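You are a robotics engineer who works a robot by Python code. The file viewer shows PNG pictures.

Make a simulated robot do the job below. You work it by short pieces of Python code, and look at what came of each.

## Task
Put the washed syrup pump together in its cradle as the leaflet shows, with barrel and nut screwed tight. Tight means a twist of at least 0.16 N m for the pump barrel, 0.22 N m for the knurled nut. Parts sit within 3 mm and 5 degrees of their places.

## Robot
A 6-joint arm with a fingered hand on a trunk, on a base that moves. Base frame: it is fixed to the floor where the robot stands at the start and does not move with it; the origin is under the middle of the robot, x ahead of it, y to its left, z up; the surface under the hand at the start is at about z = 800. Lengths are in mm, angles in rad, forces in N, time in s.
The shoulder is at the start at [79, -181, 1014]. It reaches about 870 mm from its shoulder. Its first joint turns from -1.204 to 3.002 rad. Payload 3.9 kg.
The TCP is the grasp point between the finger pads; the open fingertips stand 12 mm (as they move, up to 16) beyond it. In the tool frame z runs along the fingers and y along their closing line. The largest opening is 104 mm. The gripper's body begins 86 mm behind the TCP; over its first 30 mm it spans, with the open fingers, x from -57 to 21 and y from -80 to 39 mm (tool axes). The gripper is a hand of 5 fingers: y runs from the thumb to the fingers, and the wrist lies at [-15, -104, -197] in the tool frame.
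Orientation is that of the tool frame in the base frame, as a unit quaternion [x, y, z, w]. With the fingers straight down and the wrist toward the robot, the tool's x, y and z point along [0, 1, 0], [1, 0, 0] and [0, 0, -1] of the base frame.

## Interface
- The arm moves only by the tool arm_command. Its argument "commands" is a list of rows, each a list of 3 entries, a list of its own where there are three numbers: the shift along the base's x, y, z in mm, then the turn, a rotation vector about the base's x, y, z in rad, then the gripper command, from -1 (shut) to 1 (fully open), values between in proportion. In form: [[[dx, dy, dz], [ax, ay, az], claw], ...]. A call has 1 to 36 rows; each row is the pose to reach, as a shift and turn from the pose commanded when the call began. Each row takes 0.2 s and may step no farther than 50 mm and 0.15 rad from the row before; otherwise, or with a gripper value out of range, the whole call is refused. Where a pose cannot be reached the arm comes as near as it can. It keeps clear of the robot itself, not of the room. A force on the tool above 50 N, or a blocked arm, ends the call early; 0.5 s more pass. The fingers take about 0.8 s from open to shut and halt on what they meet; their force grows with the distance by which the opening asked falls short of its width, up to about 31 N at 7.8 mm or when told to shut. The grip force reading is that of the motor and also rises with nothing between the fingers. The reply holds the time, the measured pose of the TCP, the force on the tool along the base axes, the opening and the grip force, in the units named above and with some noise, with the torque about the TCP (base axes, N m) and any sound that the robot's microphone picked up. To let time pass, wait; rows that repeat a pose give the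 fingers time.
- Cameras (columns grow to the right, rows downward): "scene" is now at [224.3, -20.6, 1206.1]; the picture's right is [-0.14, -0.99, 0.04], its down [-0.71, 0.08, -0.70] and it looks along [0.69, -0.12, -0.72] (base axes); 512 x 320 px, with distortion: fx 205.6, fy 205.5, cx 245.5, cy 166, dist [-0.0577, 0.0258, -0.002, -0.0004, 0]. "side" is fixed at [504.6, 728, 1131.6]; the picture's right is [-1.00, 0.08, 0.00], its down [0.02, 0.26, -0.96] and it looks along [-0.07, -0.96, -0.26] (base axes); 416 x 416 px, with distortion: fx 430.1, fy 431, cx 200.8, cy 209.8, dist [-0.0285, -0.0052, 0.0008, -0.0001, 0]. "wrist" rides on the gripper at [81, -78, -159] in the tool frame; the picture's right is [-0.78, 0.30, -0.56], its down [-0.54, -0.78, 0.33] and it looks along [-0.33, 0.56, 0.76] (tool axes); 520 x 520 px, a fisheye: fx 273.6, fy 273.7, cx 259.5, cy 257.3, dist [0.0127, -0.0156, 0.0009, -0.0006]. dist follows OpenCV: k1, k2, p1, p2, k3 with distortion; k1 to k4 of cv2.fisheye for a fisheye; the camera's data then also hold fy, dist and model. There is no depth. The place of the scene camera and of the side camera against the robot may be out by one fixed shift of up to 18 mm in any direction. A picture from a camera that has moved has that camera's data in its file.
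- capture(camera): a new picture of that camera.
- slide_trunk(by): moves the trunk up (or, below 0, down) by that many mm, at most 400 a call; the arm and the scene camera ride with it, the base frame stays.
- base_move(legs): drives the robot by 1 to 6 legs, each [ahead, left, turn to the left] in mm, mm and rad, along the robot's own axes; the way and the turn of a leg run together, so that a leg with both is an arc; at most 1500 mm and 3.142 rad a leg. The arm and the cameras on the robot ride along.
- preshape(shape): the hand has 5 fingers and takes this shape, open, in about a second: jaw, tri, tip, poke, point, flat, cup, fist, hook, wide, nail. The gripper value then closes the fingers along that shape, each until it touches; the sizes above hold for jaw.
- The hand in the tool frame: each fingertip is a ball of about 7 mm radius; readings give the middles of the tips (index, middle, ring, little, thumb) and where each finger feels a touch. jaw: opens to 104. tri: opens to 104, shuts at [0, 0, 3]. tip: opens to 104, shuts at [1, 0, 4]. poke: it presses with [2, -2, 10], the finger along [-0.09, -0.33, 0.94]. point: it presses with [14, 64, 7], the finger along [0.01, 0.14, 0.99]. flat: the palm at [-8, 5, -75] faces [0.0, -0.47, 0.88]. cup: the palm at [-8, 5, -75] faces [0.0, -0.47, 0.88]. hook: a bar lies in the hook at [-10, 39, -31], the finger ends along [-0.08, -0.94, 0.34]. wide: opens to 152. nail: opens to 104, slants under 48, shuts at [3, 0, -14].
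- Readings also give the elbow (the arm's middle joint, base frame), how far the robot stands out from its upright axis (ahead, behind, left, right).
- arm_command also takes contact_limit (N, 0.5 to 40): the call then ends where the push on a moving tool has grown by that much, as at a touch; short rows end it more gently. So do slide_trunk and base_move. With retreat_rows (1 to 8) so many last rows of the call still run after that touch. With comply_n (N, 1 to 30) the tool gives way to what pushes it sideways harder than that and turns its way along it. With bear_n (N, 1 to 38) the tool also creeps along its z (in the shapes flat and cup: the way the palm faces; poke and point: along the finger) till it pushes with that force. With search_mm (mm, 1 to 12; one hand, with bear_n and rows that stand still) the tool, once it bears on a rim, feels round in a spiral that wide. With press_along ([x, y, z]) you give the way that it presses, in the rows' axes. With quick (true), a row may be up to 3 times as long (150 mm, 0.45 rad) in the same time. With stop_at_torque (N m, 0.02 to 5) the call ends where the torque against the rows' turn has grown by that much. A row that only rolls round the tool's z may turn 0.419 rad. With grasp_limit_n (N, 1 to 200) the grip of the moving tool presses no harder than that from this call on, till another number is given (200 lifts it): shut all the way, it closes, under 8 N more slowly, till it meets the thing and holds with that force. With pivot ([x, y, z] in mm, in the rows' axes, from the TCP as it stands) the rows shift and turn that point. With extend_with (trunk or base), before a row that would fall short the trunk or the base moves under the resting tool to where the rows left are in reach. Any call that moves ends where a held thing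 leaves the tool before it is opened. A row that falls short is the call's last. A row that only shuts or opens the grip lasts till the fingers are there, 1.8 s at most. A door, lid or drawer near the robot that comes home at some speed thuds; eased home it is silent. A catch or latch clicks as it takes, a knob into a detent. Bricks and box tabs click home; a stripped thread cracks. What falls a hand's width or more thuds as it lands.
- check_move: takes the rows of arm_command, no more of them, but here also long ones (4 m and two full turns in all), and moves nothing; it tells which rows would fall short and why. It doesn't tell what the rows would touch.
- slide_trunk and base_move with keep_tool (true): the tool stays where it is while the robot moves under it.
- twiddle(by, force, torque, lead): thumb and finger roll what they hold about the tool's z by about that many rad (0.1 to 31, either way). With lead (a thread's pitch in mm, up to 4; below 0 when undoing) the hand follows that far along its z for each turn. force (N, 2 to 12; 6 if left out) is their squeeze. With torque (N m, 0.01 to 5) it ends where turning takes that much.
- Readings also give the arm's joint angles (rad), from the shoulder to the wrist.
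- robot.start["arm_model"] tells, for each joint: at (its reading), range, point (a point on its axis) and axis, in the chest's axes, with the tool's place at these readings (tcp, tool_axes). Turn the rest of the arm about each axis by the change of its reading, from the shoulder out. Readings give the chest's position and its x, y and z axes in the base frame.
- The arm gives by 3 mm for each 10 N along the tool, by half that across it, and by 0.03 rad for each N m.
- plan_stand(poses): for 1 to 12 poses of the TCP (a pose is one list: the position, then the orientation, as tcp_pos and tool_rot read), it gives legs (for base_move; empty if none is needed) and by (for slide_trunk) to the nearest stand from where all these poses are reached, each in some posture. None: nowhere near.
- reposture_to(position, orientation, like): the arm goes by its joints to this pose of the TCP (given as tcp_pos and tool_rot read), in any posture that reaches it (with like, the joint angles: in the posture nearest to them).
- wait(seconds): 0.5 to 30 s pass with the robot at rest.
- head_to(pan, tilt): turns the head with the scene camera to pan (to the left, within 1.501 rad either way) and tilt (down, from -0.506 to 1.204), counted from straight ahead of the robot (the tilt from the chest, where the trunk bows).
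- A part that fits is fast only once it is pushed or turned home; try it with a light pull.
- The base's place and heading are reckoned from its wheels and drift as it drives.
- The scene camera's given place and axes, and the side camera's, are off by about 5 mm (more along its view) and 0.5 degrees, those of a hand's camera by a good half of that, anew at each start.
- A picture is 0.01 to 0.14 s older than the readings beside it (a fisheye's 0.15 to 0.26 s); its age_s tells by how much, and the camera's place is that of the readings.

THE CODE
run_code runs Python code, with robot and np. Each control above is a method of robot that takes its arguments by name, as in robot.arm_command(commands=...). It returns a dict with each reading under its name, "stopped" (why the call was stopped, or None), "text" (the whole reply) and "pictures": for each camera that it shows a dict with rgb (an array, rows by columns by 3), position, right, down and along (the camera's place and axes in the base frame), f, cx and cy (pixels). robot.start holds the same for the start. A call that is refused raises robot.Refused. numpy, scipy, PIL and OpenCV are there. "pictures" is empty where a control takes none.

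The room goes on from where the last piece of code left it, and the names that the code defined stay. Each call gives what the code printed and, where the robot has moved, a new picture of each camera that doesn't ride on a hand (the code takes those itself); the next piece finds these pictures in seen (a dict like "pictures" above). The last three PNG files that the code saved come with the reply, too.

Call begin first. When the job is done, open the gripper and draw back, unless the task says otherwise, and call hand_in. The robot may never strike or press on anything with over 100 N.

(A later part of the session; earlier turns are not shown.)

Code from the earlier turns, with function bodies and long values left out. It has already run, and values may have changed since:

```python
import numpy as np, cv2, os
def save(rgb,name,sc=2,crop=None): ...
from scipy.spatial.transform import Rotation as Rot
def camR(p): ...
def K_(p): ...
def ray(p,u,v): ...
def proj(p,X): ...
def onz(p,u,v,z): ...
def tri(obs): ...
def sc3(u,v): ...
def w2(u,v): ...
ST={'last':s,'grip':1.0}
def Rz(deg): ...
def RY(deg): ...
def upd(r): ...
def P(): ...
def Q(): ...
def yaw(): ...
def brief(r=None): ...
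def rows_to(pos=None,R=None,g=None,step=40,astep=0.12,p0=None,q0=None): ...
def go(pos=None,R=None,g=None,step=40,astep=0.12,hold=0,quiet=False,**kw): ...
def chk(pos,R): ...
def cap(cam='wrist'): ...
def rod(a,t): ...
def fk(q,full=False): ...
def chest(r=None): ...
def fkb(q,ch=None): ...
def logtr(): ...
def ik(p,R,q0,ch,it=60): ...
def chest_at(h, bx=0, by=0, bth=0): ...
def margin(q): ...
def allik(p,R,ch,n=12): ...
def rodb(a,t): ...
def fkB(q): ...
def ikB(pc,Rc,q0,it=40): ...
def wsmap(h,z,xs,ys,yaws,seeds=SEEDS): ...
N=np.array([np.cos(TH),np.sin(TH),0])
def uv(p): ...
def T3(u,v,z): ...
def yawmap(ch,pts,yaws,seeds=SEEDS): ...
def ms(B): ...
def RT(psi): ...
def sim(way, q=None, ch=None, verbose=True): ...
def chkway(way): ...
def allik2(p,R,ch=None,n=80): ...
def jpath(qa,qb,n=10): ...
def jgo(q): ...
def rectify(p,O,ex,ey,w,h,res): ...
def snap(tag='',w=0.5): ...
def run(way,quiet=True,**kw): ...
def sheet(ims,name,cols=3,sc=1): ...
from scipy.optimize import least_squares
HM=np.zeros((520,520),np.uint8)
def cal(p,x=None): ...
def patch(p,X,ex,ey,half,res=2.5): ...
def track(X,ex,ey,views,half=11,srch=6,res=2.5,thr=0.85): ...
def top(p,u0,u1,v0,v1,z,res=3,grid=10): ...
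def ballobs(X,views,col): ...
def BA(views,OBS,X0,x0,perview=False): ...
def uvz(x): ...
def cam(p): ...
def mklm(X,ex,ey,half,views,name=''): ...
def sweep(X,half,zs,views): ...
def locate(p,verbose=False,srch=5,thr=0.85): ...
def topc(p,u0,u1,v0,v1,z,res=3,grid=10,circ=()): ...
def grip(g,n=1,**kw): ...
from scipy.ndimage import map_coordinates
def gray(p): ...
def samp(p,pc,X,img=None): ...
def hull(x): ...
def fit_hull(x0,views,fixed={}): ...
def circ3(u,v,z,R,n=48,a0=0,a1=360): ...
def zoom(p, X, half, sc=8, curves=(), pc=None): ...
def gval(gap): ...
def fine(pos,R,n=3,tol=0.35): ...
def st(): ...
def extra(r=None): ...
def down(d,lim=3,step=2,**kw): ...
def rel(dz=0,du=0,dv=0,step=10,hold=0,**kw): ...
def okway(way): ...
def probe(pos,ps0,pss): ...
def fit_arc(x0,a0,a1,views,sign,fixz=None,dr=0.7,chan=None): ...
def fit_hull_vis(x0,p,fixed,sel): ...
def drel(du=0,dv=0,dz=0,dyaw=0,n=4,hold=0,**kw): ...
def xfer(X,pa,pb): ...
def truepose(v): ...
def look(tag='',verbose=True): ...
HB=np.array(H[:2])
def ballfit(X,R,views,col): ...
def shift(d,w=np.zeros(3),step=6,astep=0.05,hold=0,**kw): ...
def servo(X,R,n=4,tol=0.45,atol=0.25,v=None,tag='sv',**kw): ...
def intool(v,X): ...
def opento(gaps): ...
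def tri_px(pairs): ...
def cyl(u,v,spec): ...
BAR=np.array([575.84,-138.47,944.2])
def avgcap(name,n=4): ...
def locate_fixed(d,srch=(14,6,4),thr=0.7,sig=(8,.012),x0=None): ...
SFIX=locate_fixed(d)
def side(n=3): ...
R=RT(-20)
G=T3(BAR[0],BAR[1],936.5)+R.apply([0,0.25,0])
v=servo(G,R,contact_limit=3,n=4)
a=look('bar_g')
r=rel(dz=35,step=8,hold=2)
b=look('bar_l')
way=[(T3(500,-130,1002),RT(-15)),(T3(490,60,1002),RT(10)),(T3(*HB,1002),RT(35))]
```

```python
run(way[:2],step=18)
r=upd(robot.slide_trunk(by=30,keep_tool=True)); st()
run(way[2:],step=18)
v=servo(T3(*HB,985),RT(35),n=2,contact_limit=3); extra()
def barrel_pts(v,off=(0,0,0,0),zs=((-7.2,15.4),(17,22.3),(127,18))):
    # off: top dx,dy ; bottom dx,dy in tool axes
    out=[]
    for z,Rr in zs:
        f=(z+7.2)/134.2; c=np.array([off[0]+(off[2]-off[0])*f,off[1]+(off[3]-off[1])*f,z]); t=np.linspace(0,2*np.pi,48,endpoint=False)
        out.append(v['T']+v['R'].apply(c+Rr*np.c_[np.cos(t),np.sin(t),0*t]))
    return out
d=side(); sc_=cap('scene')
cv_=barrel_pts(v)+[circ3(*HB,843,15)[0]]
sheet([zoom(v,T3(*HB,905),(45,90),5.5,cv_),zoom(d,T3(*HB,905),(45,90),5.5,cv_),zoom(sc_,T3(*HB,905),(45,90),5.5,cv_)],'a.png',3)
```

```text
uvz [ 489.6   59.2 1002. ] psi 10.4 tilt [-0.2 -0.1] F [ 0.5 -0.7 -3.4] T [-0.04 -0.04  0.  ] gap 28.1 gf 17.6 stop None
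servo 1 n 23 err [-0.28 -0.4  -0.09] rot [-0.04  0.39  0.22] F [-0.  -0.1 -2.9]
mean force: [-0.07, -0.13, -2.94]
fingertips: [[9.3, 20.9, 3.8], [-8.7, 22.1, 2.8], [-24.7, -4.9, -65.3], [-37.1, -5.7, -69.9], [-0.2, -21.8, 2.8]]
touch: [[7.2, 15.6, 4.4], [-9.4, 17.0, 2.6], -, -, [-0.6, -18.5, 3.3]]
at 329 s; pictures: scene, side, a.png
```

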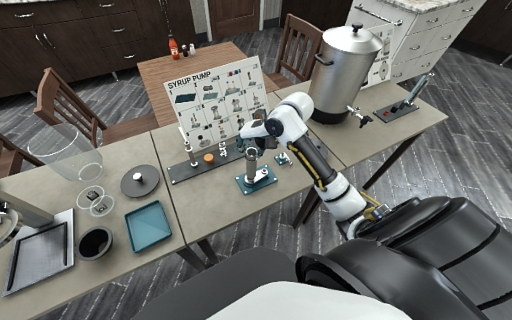

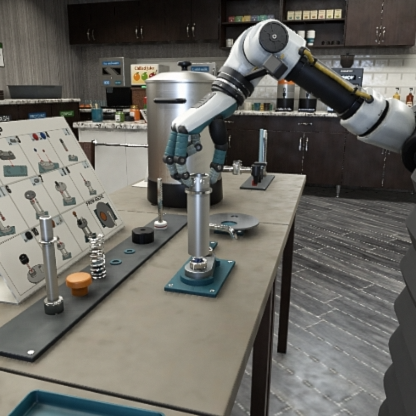

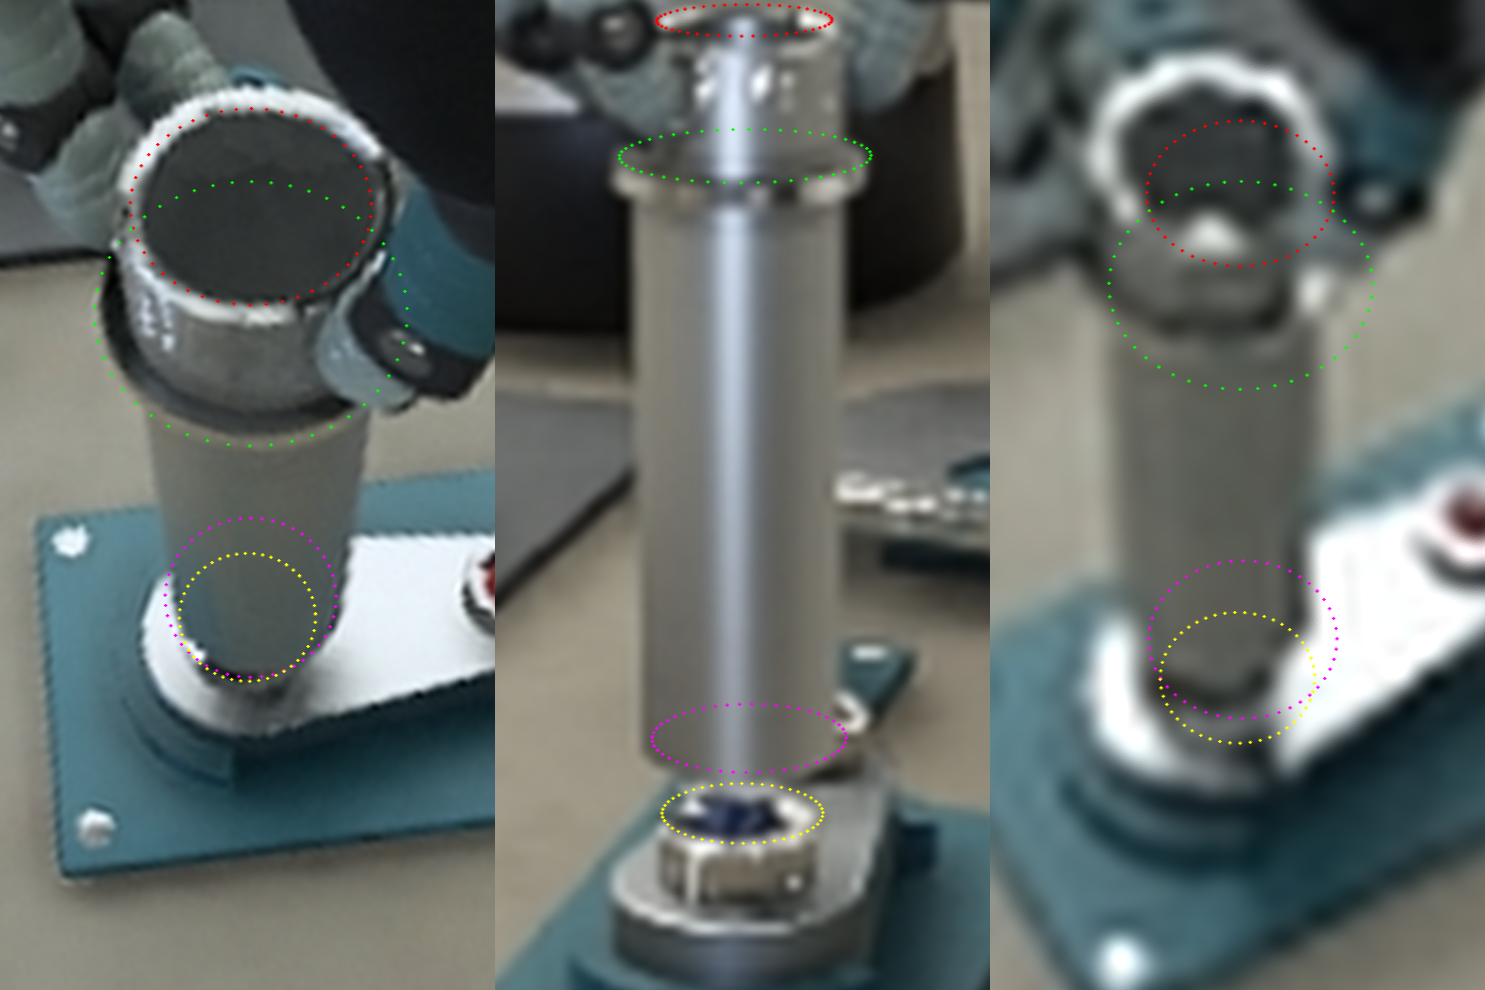

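```python
def side(n=3):
    d=cal(avgcap('side',n),SFIX); d['cx']=d['cx']-0.55; d['cy']=d['cy']+0.6; d['fixed']=True; return d
_cam=cam
def cam(p): return p if p.get('fixed') or p['model']!='fisheye' else _cam(p)
def rgbf(p):
    if 'f3' not in p: p['f3']=cv2.GaussianBlur(np.asarray(p['rgb']).astype(np.float32),(0,0),0.5)
    return p['f3']
def samp3(p,c,X):
    m=proj(c,X); return np.stack([map_coordinates(rgbf(p)[...,k],[m[:,1],m[:,0]],order=3,prefilter=False,mode='nearest') for k in range(3)],1)
def sil(p,A,B,Rr,f0=0.05,f1=0.98,n=30):
    o=cam(p)['position']; ax=(B-A)/np.linalg.norm(B-A); X=[];Nn=[]
    for f in np.linspace(f0,f1,n):
        c=A+(B-A)*f; d=o-c; d-=ax*(d@ax); D=np.linalg.norm(d); d/=D; e=np.cross(ax,d); s_=Rr/D
        for sg in (1,-1):
            nn=d*s_+sg*e*np.sqrt(1-s_*s_); X.append(c+Rr*nn); Nn.append(nn)
    return np.array(X),np.array(Nn)
def edge_offsets(p,X,Nn,rng_=3,dr=0.7):
    c=cam(p); ts=np.arange(-rng_,rng_+.01,0.1)
    G=np.array([np.linalg.norm(samp3(p,c,X+(t-dr)*Nn)-samp3(p,c,X+(t+dr)*Nn),axis=1) for t in ts])
    return ts[G.argmax(0)],G.max(0)
def fit_cyl(views,A,B,Rr,f0=0.05,f1=0.98,prior=(0.5,3),it=2,rng_=3,verbose=True):
    A0,B0=A.copy(),B.copy(); A=A.copy();B=B.copy()
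    for k in range(it):
        rows=[];rhs=[];w=[];vi=[]
        for j,p in enumerate(views):
            X,Nn=sil(p,A,B,Rr,f0,f1); t,g=edge_offsets(p,X,Nn,rng_ if k==0 else 1.5); fs=np.repeat(np.linspace(f0,f1,len(X)//2),2)
            ok=(g>12)&(np.abs(t)<(rng_ if k==0 else 1.5)-0.05)
            for i in np.where(ok)[0]:
                rr=np.zeros(len(views)); rr[j]=1
                rows.append(np.r_[Nn[i,:2]*(1-fs[i]),Nn[i,:2]*fs[i],rr]); rhs.append(t[i]); vi.append(j)
        rows=np.array(rows);rhs=np.array(rhs)
        f=lambda x: np.r_[(rows@x-rhs)/0.3,(x[:2]+A[:2]-A0[:2])/prior[0],(x[2:4]+B[:2]-B0[:2])/prior[1],x[4:]/0.3]
        x=least_squares(f,np.zeros(4+len(views)),loss='cauchy').x; A[:2]+=x[:2];B[:2]+=x[2:4]
    if verbose: print('top',np.round(uvz(A),2),'bot',np.round(uvz(B),2),'dR',x[4:].round(2),'n',np.bincount(vi),'med',np.median(np.abs(rows@x-rhs)).round(2))
    return A,B
def axcirc(A,B,f,Rr,n=48):
    ax=(B-A)/np.linalg.norm(B-A); e1=np.cross(ax,N); e1/=np.linalg.norm(e1); e2=np.cross(ax,e1); t=np.linspace(0,2*np.pi,n,endpoint=False)
    return A+(B-A)*f+Rr*(np.outer(np.cos(t),e1)+np.outer(np.sin(t),e2))
d=side()
A=v['T']+v['R'].apply([0,-0.3,-7.2]); B=v['T']+v['R'].apply([0,-0.3,127])
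ci=fit_arc([*uvz(A),15.2],0,360,[v],-1,fixz=A[2]); print(ci)
A2,B2=fit_cyl([v,d],A,B,18,0.3,0.98,prior=(1,3))
print(intool(v,A2),intool(v,B2),HB)
cv_=[axcirc(A2,B2,0,15.4),axcirc(A2,B2,1,18),circ3(*HB,843,14.7)[0]]
sheet([zoom(v,T3(*HB,905),(45,90),5.5,cv_),zoom(d,T3(*HB,905),(45,90),5.5,cv_)],'a.png',2)
```

```text
[414.665 183.709 992.108  14.884]
top [415.78 183.52 992.11] bot [414.76 182.28 857.91] dR [0.09 0.68] n [54 46] med 0.19
[-1.184  0.255 -7.207] [ -2.058  -0.488 126.994] [415.122 184.738]
at 329 s; pictures: a.png
```

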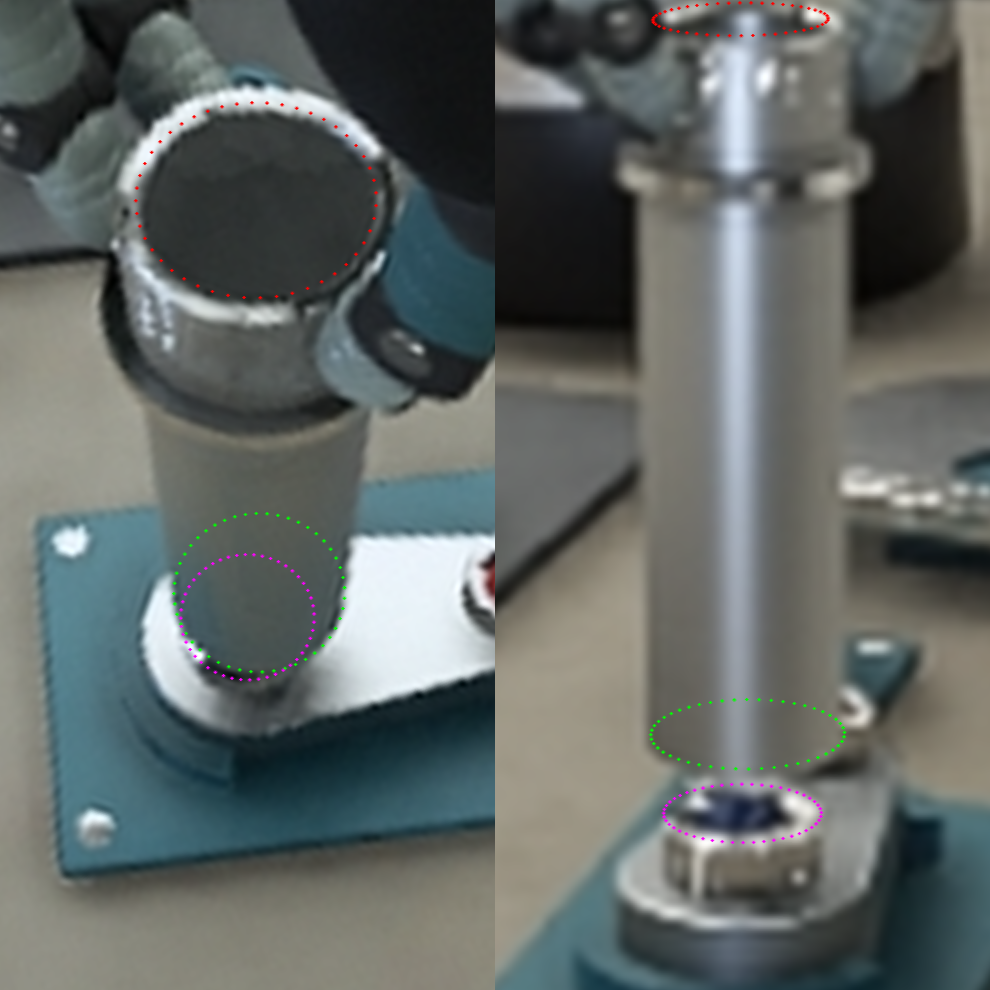

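```python
tA,tB=intool(v,A2),intool(v,B2)
def pose_for(tA,tB,Bw,psi):
    R=RT(psi); ax=R.apply(tB-tA); ax/=np.linalg.norm(ax); c=np.cross(ax,[0,0,-1.]); R=Rot.from_rotvec(c)*R
    return Bw-R.apply(tB),R
X,R=pose_for(tA,tB,T3(*HB,848.5),35)
v=servo(X,R,v=v,contact_limit=3,n=4)
d=side(); A2,B2=fit_cyl([v,d],v['T']+v['R'].apply(tA),v['T']+v['R'].apply(tB),18,0.3,0.95,prior=(0.5,2))
r=down(18,lim=4,step=1.2); extra()
v=look('bar_dn'); d=side(); A2,B2=fit_cyl([v,d],v['T']+v['R'].apply(tA),v['T']+v['R'].apply(tB),18,0.3,0.95,prior=(0.5,2))
cv_=[axcirc(A2,B2,1,18)]
sheet([zoom(v,T3(*HB,850),45,8,cv_),zoom(d,T3(*HB,850),45,8,cv_)],'a.png',2)
```

```text
servo 3 n 25 err [ 0.14 -0.21  0.12] rot [ 0.07  0.23 -0.06] F [ 0.2  0.1 -2.7]
top [414.53 184.31 982.83] bot [415.57 185.75 848.62] dR [0.1  0.59] n [50 45] med 0.17
uvz [415.7 186.4 972. ] psi 34.9 tilt [-0.3  0.6] F [-1.   0.9 -1.1] T [ 0.03  0.   -0.01] gap 27.2 gf 17.7 stop stopped in row 7: the force on the tool changed by as much as was asked; the commanded pose now lies on the row's line, as far along as the tool got
fingertips: [[9.3, 19.8, 4.3], [-7.1, 21.0, 3.2], [-24.7, -4.9, -65.3], [-37.1, -5.7, -69.9], [0.1, -22.9, 2.1]]
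touch: [[7.1, 16.1, 4.3], [-8.3, 16.7, 4.0], -, -, [0.2, -17.8, 3.2]]
joints allow a turn about the tool's z of: [1.047, -1.047]
stopped in row 7: the force on the tool changed by as much as was asked; the commanded pose now lies on the row's line, as far along as the tool got
bar_dn n 27 true uvz [414.66 185.66 971.74] psi 34.98 tilt [-0.12  0.57] read [414.4 185.  972.4] F [ 0.   0.2 -1.4]
top [415.08 184.39 978.93] bot [415.42 187.13 844.73] dR [0.12 0.53] n [55 47] med 0.12
at 337 s; pictures: scene, side, a.png
```

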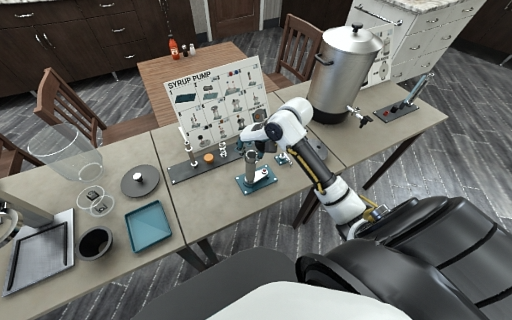

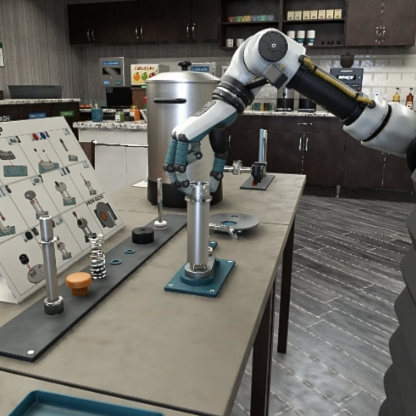

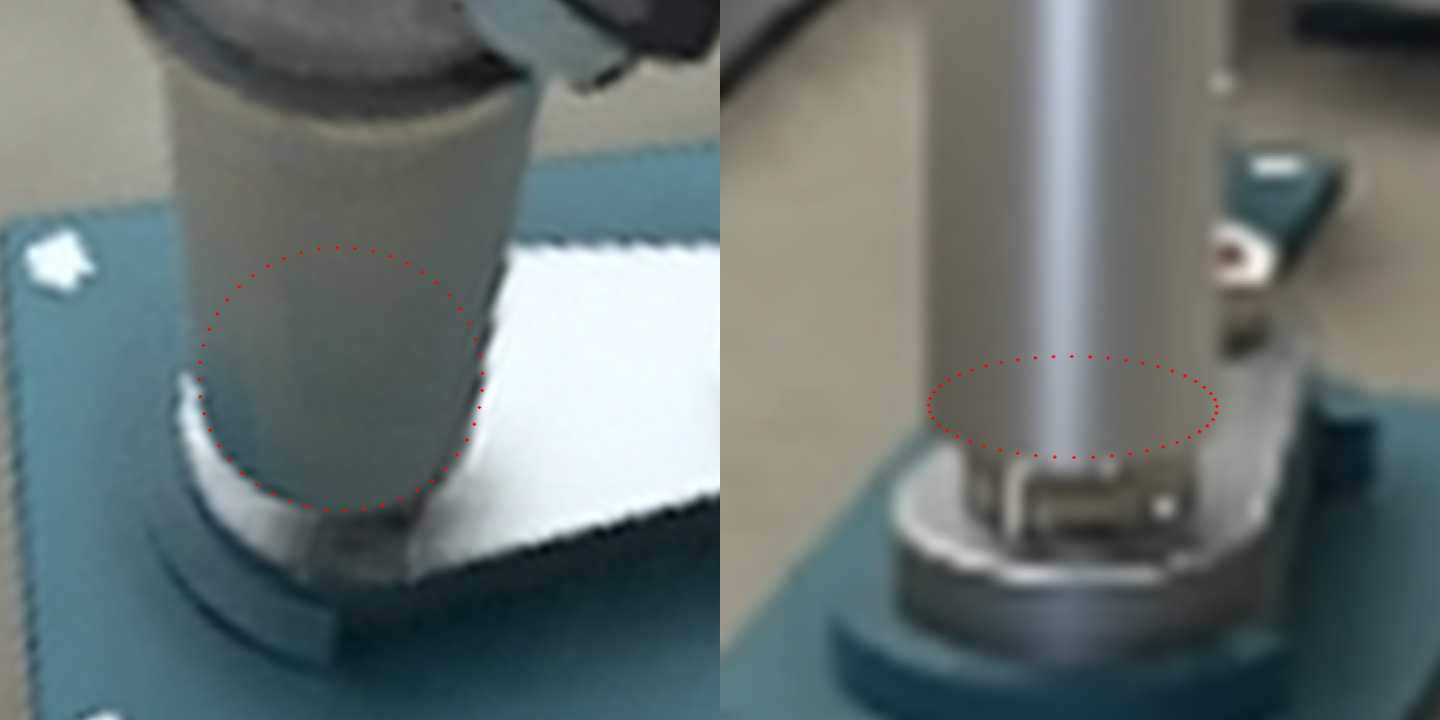

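```python
def meas_cyl(tag,Rr=18,f0=0.3,f1=0.95,verbose=True):
    global tA,tB
    v=look(tag,False); d=side()
    A2,B2=fit_cyl([v,d],v['T']+v['R'].apply(tA),v['T']+v['R'].apply(tB),Rr,f0,f1,prior=(0.3,2),verbose=False)
    tBn=intool(v,B2)
    if verbose: print(tag,'n',v['nlm'],'top',np.round(uvz(A2),2),'bot',np.round(uvz(B2),2),'in tool',np.round(intool(v,A2),1),np.round(tBn,1),'F',np.round(uvz(np.array(ST['last']['mean force'])),1))
    tB=tBn
    return v,d,A2,B2
tA=np.array([-1.0,0.0,-7.2])
drel(dz=3,n=2)
for i in range(5):
    v,d,A2,B2=meas_cyl('al')
    e=T3(*HB,846.5)-B2; ax=(B2-A2)/np.linalg.norm(B2-A2); w=np.cross(ax,[0,0,-1.])
    if np.linalg.norm(e[:2])<0.45 and np.linalg.norm(w)<0.012: break
    if np.linalg.norm(w)<0.008: w=w*0
    dT=e-np.cross(w,B2-v['T']); shift(dT,w,contact_limit=3)
```

```text
uvz [414.  185.7 974.5] psi 35.0 tilt [-0.3  0.7] F [ 0.8  0.4 -3.9] T [ 0.01  0.03 -0.04] gap 27.2 gf 17.9 stop None
al n 25 top [414.61 184.63 981.75] bot [415.28 187.08 847.55] in tool [-1.1 -0.3 -7.2] [ -0.8   1.3 127. ] F [-0.1  0.  -2.8]
al n 27 top [414.55 183.75 980.86] bot [414.23 184.75 846.64] in tool [-0.9 -0.8 -7.2] [ -0.4   1.1 127. ] F [ 0.3 -0.2 -3. ]
al n 27 top [415.53 183.74 980.9 ] bot [414.66 185.07 846.68] in tool [-1.5 -0.  -7.2] [ -0.4   1.6 127. ] F [-0.1  0.3 -3.1]
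al n 26 top [415.29 185.04 980.81] bot [416.26 183.85 846.6 ] in tool [-1.1 -0.3 -7.2] [ -1.    1.4 127. ] F [-0.3  0.3 -3.4]
al n 26 top [415.51 185.12 980.36] bot [415.01 184.45 846.14] in tool [-1.4 -0.  -7.2] [ -1.3   1.4 127. ] F [ 0.1  0.2 -3.1]
at 342 s; pictures: scene, side
```

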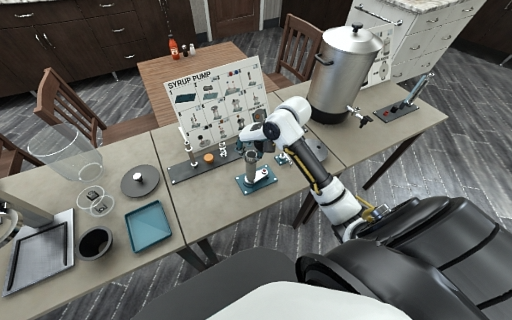

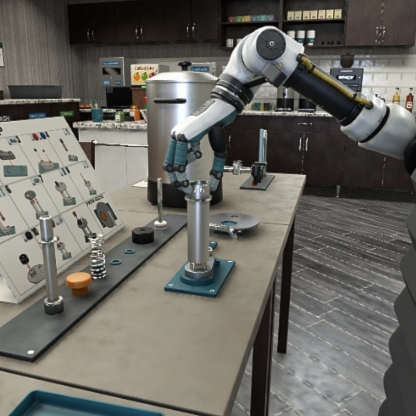

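```python
r=down(16,lim=4,step=1.0); extra()
v,d,A2,B2=meas_cyl('dn')
cv_=[axcirc(A2,B2,1,18)]
sheet([zoom(v,T3(*HB,850),45,8,cv_),zoom(d,T3(*HB,850),45,8,cv_)],'a.png',2)
```

```text
uvz [415.5 185.9 965.5] psi 34.9 tilt [-0.7 -0.6] F [ 0.  -1.  -0.6] T [-0.01 -0.01 -0.01] gap 27.6 gf 18.0 stop stopped in row 13: the force on the tool changed by as much as was asked; the commanded pose now lies on the row's line, as far along as the tool got
fingertips: [[9.5, 20.0, 3.9], [-8.9, 21.8, 2.8], [-24.7, -4.9, -65.3], [-37.1, -5.7, -69.9], [-0.5, -23.2, 3.6]]
touch: [[7.1, 15.6, 4.5], [-8.3, 17.4, 3.3], -, -, [-0.8, -18.3, 2.9]]
joints allow a turn about the tool's z of: [1.047, -1.047]
stopped in row 13: the force on the tool changed by as much as was asked; the commanded pose now lies on the row's line, as far along as the tool got
dn n 28 top [415.52 184.39 971.17] bot [415.4  184.41 836.94] in tool [-1.9 -0.1 -7.2] [ -1.4   1.7 127. ] F [-0.5 -0.2 -1.1]
at 346 s; pictures: scene, side, a.png
```

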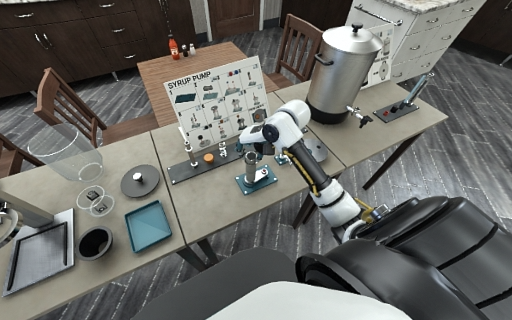

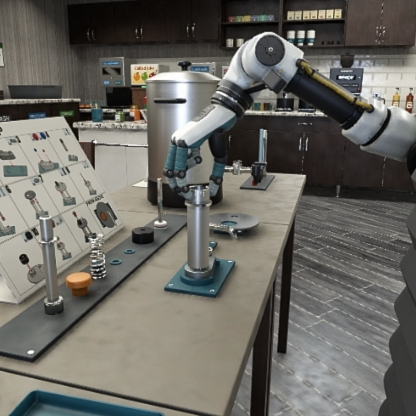

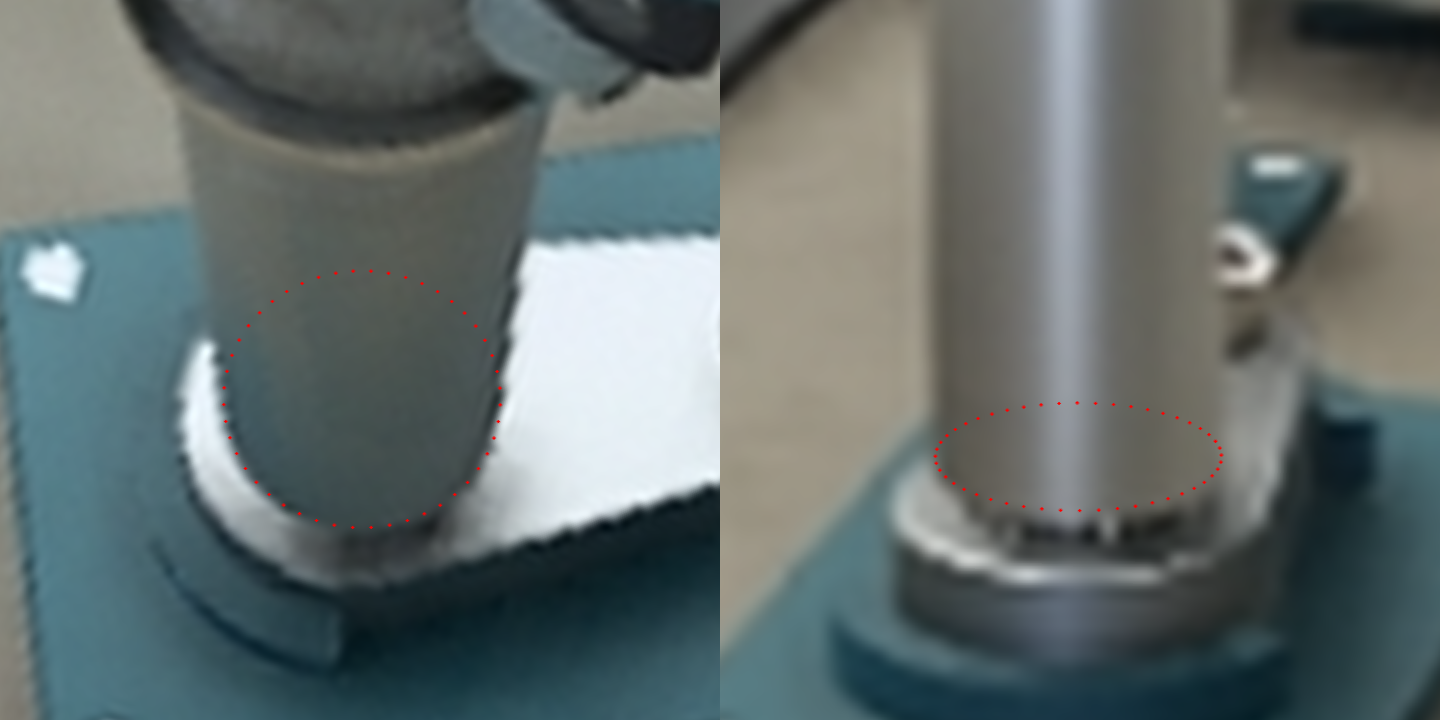

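```python
def meanT(n=4):
    Ts=[];Fs=[]
    for i in range(n):
        r=upd(robot.wait(seconds=0.5)); Ts.append(r['torque']); Fs.append(r['mean force'])
    return uvz(np.mean(Ts,0)),uvz(np.mean(Fs,0))
def turn(deg,pivot=None,astep=0.06,dz=0,**kw):
    n=int(np.ceil(abs(np.radians(deg))/astep)); assert n<=36
    rows=[[[0,0,dz*(i+1)/n],[0,0,np.radians(deg)*(i+1)/n],ST['grip']] for i in range(n)]
    if pivot is not None: kw['pivot']=[float(x) for x in pivot]
    r=upd(robot.arm_command(commands=rows,**kw)); st(); return r
piv=np.r_[(A2-v['T'])[:2],0]
r=turn(-45,pivot=piv,bear_n=2,stop_at_torque=0.14); extra(); print(meanT())
v,d,A2,B2=meas_cyl('t1')
cv_=[axcirc(A2,B2,1,18)]
sheet([zoom(v,T3(*HB,850),45,8,cv_),zoom(d,T3(*HB,850),45,8,cv_)],'a.png',2)
```

```text
uvz [415.6 185.7 965. ] psi -10.1 tilt [-0.9  0. ] F [ 0.3 -0.8 -0.4] T [ 0.01 -0.05  0.01] gap 27.9 gf 18.4 stop None
fingertips: [[9.5, 20.0, 3.9], [-7.6, 22.2, 2.6], [-24.7, -4.9, -65.3], [-37.1, -5.7, -69.9], [-0.2, -22.9, 3.4]]
touch: [[7.1, 16.7, 4.0], [-6.7, 17.5, 2.8], -, -, [-1.2, -18.1, 2.4]]
joints allow a turn about the tool's z of: [0.698, -1.745]
(array([-0.002, -0.056,  0.052]), array([ 0.549, -1.516,  0.42 ]))
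t1 n 49 top [415.15 185.16 971.52] bot [415.89 183.58 837.3 ] in tool [-1.2 -0.2 -7.2] [ -2.1   3.  127. ] F [ 0.5 -1.8  0.4]
at 352 s; pictures: scene, side, a.png
```

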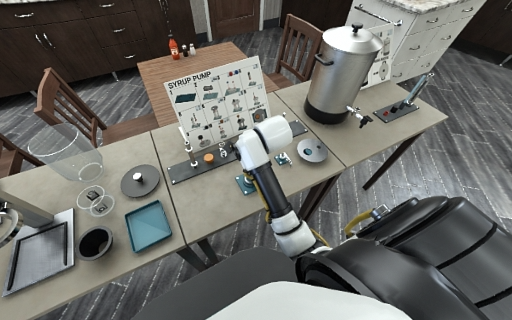

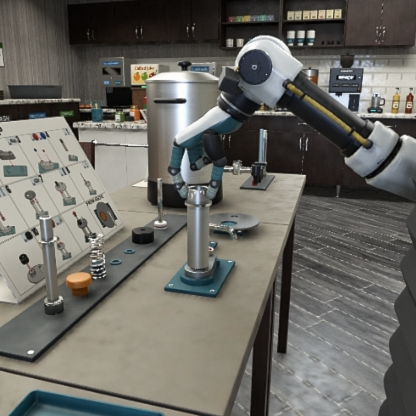

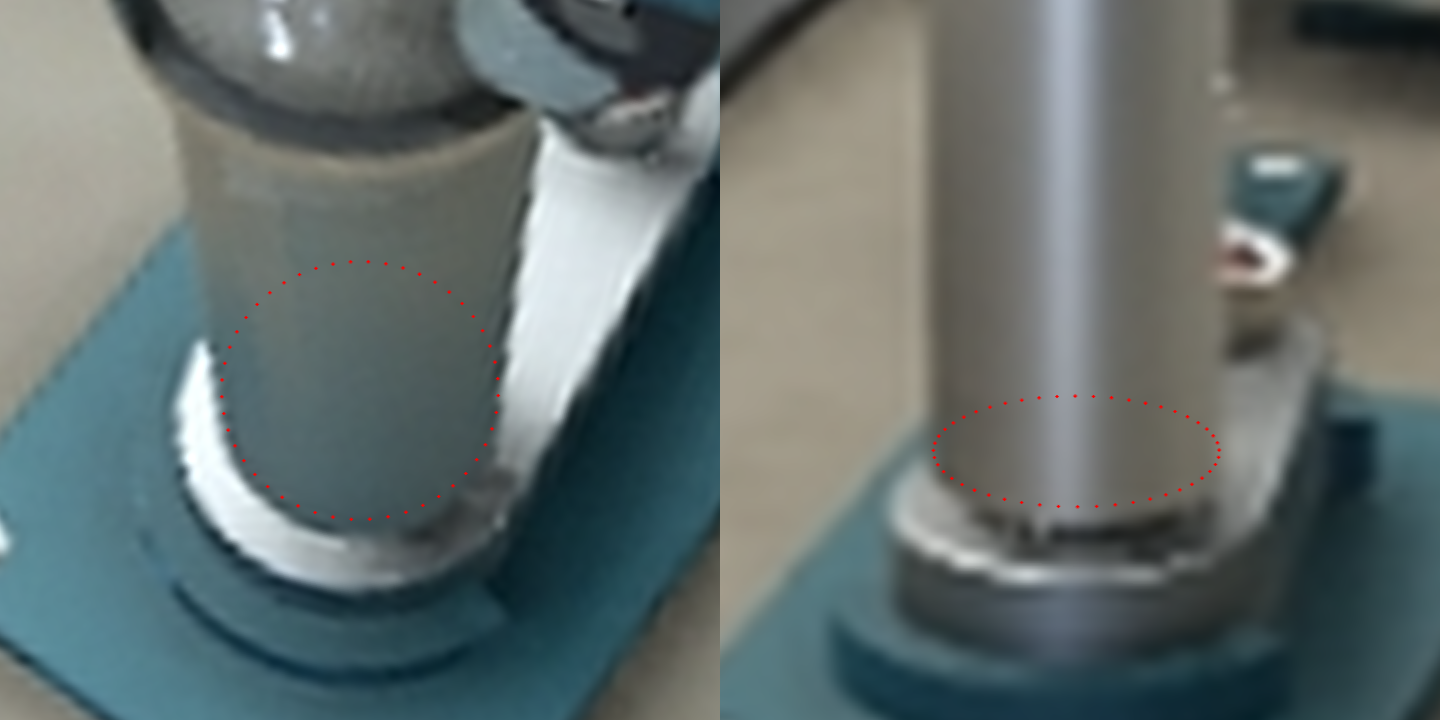

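```python
grip(gval(54),2); st()
a=look('o1')
print(okway([(T3(*HB,965),RT(40)),(T3(*HB,965),RT(95))]))
run([(T3(*HB,965),RT(40))]); b=look('o2')
run([(T3(*HB,965),RT(92))]); c=look('o3')
def rimfit(x0,views,sign=-1,fixz=None):
    global HM
    H0=HM; HM=np.zeros_like(H0)
    try: return fit_arc(x0,0,360,views,sign,fixz=fixz)
    finally: HM=H0
ci=rimfit([*HB,970,15.2],[a,b,c]); print(ci)
d=side(); cv_=[circ3(*ci)[0],circ3(*HB,ci[2]-135,18)[0]]
sheet([zoom(x,T3(*HB,965),35,7,cv_) for x in (a,b,c)]+[zoom(d,T3(*HB,965),35,7,cv_),zoom(d,T3(*HB,840),35,7,cv_),zoom(c,T3(*HB,840),35,7,cv_)],'a.png',3)
```

```text
uvz [415.3 185.7 965. ] psi -10.1 tilt [-1.  -0.1] F [ 0.3 -0.3 -0. ] T [-0.03  0.01  0.  ] gap 54.4 gf 0.1 stop None
o1 n 49 true uvz [415.27 186.5  964.57] psi -10.17 tilt [-1.04 -0.05] read [415.3 185.7 965.1] F [-0.1 -0.1  0. ]
every row is in reach
o2 n 20 true uvz [415.5  186.02 963.55] psi 40.03 tilt [-0.07  0.18] read [415.9 186.5 963.9] F [-0.1  0.4 -0.1]
o3 n 14 true uvz [414.87 183.67 964.04] psi 91.94 tilt [0.31 0.47] read [415.2 184.6 963.9] F [-0.1 -0.1 -0.2]
[415.383 184.783 969.653  15.448]
at 360 s; pictures: scene, side, a.png
```

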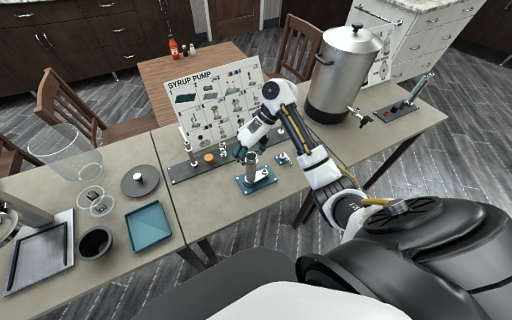

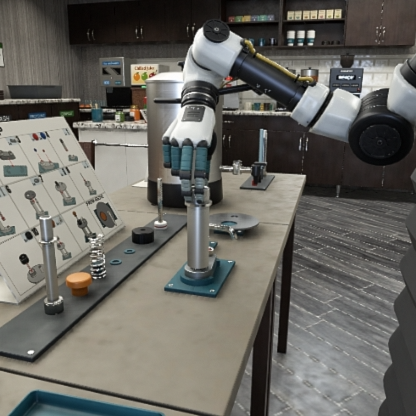

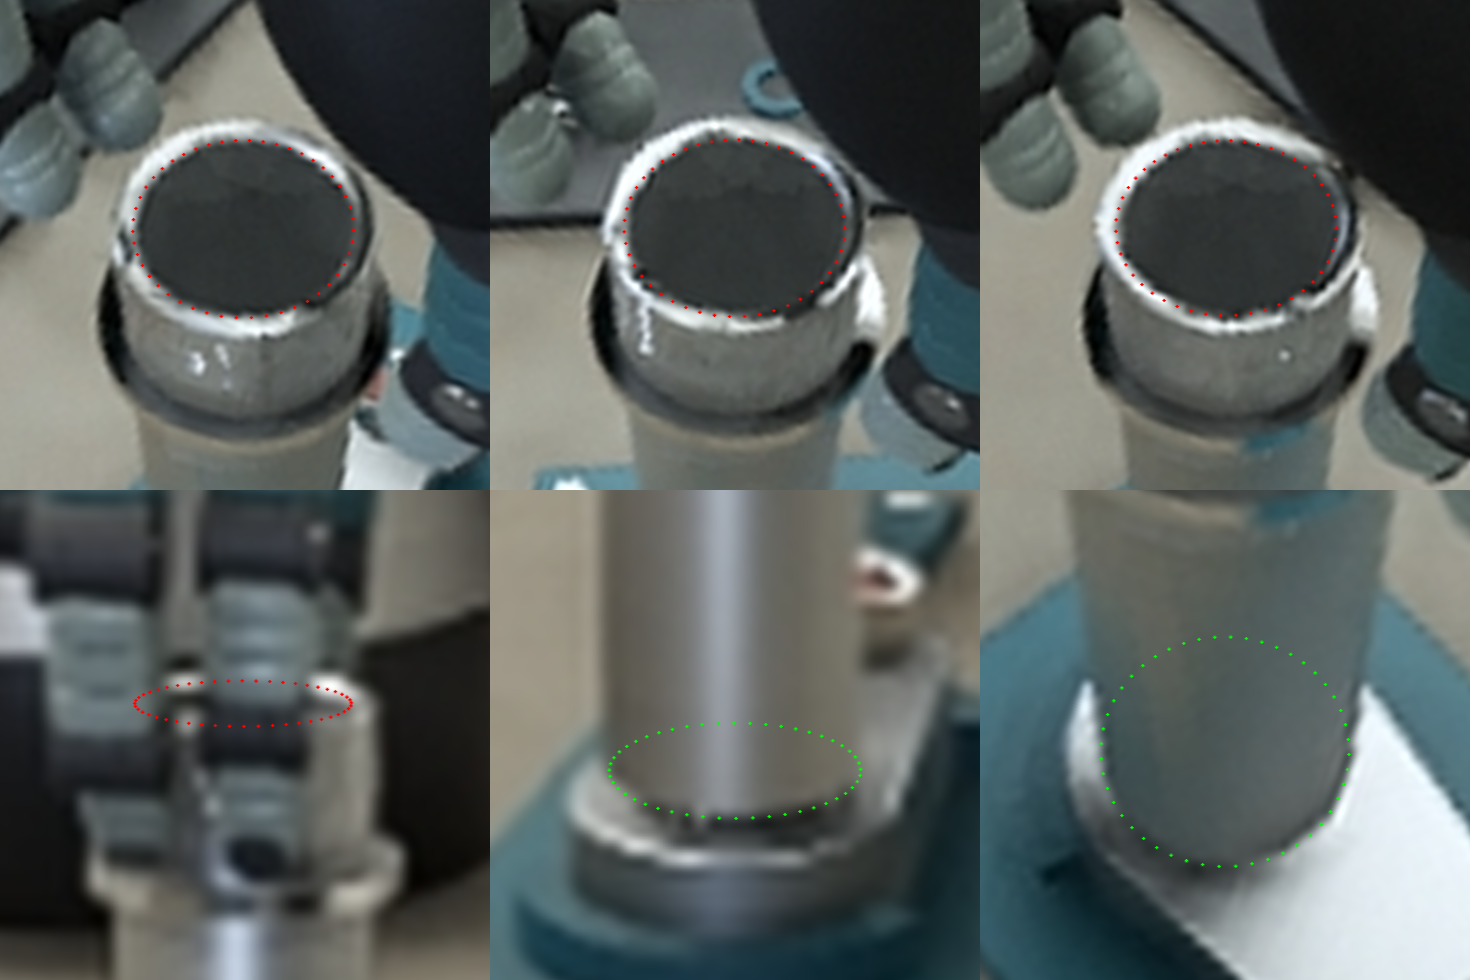

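```python
TOP=ci.copy(); LOG=[(45,TOP[2])]
def grab(X,psi,gap_pre,force,v=None,off=(-0.3,-0.3,0)):
    R=RT(psi); v=servo(X-R.apply(off),R,v=v,n=3,tol=0.6,atol=0.4,contact_limit=4)
    grip(gval(gap_pre),1); grip(-1,3,grasp_limit_n=7); grip(-1,2,grasp_limit_n=force); st()
    return v
def back(X,psi0,psi1,gap):
    grip(gval(gap),2); out=[look('k',False)]
    for ps in (psi0,psi1):
        run([(X,RT(ps))]); out.append(look('k',False))
    return out
v=grab(T3(*TOP[:2],TOP[2]-7),92,42,16,v=c)
piv=np.r_[(T3(*TOP[:2],0)-v['T'])[:2],0]
r=turn(-100,pivot=piv,bear_n=2,stop_at_torque=0.14); extra(); print(meanT(3))
vs=back(T3(*TOP[:2],TOP[2]-7.5),40,92,54); TOP=rimfit(TOP,vs); print(TOP)
```

```text
servo 1 n 14 err [0.31 0.18 0.1 ] rot [-0.17  0.24 -0.04] F [0.2 0.  0.1]
uvz [414.6 184.9 961. ] psi 92.0 tilt [-0.2 -0.3] F [ 0.1 -1.2 -0.2] T [0.02 0.03 0.02] gap 30.1 gf 15.9 stop None
uvz [415.5 184.  961.6] psi -7.8 tilt [-0.2  0.3] F [0.9 0.8 1.7] T [ 0.02 -0.02  0.06] gap 28.7 gf 15.9 stop None
fingertips: [[7.6, 22.0, 4.1], [-7.9, 20.5, 3.9], [-24.4, -4.6, -65.6], [-37.2, -5.6, -71.4], [1.3, -23.5, 3.0]]
touch: [[7.3, 16.9, 3.5], [-6.5, 16.5, 5.0], -, -, [1.0, -17.8, 3.2]]
joints allow a turn about the tool's z of: [0.349, -1.745]
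(array([-0.005, -0.005,  0.037]), array([ 0.58 , -0.003,  1.243]))
[415.243 184.998 969.177  15.537]
at 380 s; pictures: scene, side
```

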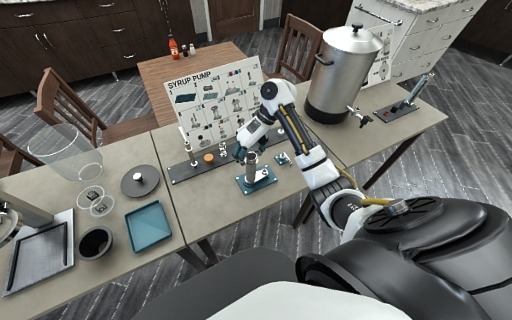

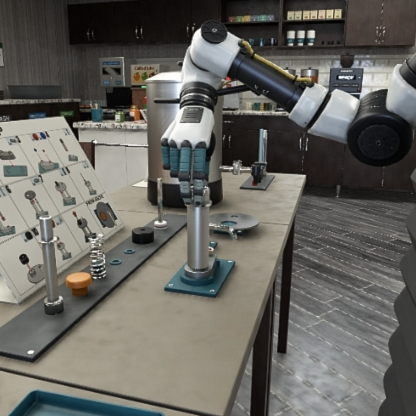

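```python
tot=145; c=vs[-1]
for k in range(4):
    v=grab(T3(*TOP[:2],TOP[2]-7),92,42,16,v=c)
    piv=np.r_[(T3(*TOP[:2],0)-v['T'])[:2],0]
    r=turn(-100,pivot=piv,bear_n=2,stop_at_torque=0.14); T_,F_=meanT(3); print('T',T_,'F',F_)
    if 'sound' in r['text']: extra(r)
    if r['stopped'] or T_[2]>0.1: extra(r); break
    tot+=100
    vs=back(T3(*TOP[:2],TOP[2]-7.5),40,92,54); c=vs[-1]; TOP=rimfit(TOP,vs); print(tot,TOP)
```

```text
servo 2 n 14 err [ 0.82  0.03 -0.08] rot [ 0.19 -0.1   0.26] F [-0.5  0.4  0.1]
uvz [415.1 185.5 961.8] psi 92.1 tilt [0. 0.] F [ 0.2 -0.5 -0. ] T [ 0.   -0.01  0.01] gap 30.1 gf 11.5 stop None
uvz [415.4 184.5 960.5] psi -7.7 tilt [0.1 0.1] F [1.7 2.1 1.7] T [ 0.03 -0.04  0.03] gap 28.6 gf 16.0 stop None
T [-0.003 -0.001  0.04 ] F [1.308 1.19  1.92 ]
245 [414.987 184.905 970.26   15.331]
servo 2 n 14 err [-0.32  0.2  -0.35] rot [ 0.06 -0.07 -0.27] F [-0.2  0.2 -0.1]
uvz [413.6 185.5 962.3] psi 91.6 tilt [0. 0.] F [-0.3  0.3  0. ] T [ 0.05  0.02 -0.01] gap 27.5 gf 10.9 stop None
uvz [415.7 186.1 962.2] psi -8.0 tilt [0.2 0.3] F [1.6 0.8 2.1] T [-0.02 -0.04  0.06] gap 27.5 gf 16.1 stop None
T [ 0.    -0.032  0.007] F [ 1.327 -0.06   1.13 ]
345 [415.718 184.738 968.782  15.391]
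servo 2 n 14 err [-0.27  0.57  0.06] rot [ 0.02  0.11 -0.12] F [-0.2  0.1  0.1]
uvz [415.9 186.5 961.3] psi 91.8 tilt [0. 0.] F [ 0.1  0.5 -0.1] T [-0.01 -0.04 -0.02] gap 29.2 gf 15.8 stop None
uvz [416.2 185.5 960.3] psi -8.1 tilt [0.1 0.2] F [ 2.  -0.6  1.1] T [-0.    0.01  0.05] gap 27.9 gf 16.0 stop None
T [-0.002  0.006  0.037] F [ 1.435 -1.293  3.14 ]
445 [415.573 184.714 968.638  15.393]
servo 2 n 13 err [-0.12 -0.45 -0.26] rot [ 0.13 -0.12 -0.32] F [-0.2 -0.1 -0.1]
uvz [415.7 183.8 961.1] psi 91.6 tilt [0.1 0.1] F [-0.1 -0.6 -0.3] T [ 0.    0.   -0.02] gap 28.9 gf 15.4 stop None
uvz [415.  185.  959.8] psi -8.3 tilt [0.3 0. ] F [ 0.5 -1.3  2.1] T [-0.02 -0.06  0.03] gap 28.1 gf 16.2 stop None
T [-0.001 -0.028  0.01 ] F [ 0.921 -1.652  2.647]
545 [415.578 184.709 966.745  15.713]
at 466 s; pictures: scene, side
```

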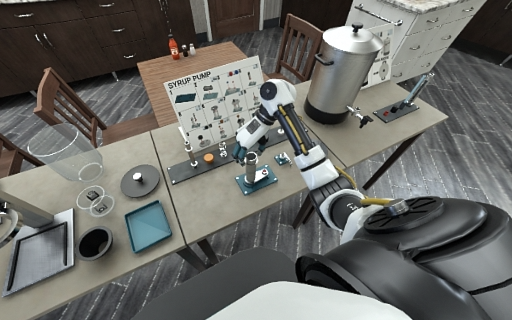

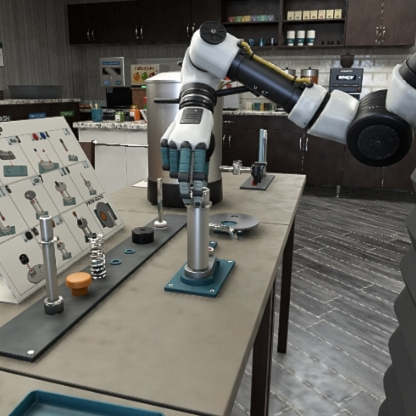

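```python
d_first=d; d=side(6)
def zprof(d,uv_,Rr,z0,z1,half=8):
    o=d['position']; c=T3(*uv_,0); e=(o-c)*[1,1,0]; e/=np.linalg.norm(e); zs=np.arange(z0,z1,0.25); out=[]
    for a in np.radians(np.linspace(-half,half,9)):
        ee=rod([0,0,1],a)@e; out.append(samp3(d,d,c+Rr*ee+np.outer(zs,[0,0,1])).mean(1))
    return zs,np.mean(out,0)
for dd in (d_first,d):
    zs,pr=zprof(dd,HB,18,826,842,40); g=np.gradient(pr); print(zs[g.argmax()],np.round(pr[::4]))
sheet([zoom(x,T3(*HB,840),30,9) for x in (d_first,d)]+[zoom(x,T3(*HB,950),30,9) for x in (d_first,d)],'a.png',2)
```

```text
835.25 [ 96. 110. 118. 110.  92.  76.  66.  61.  65.  77.  91. 102. 108. 109. 110. 110.]
826.5 [ 95. 108. 115. 106.  89.  76.  71.  75.  83.  93. 101. 106. 108. 109. 109. 109.]
at 466 s; pictures: a.png
```

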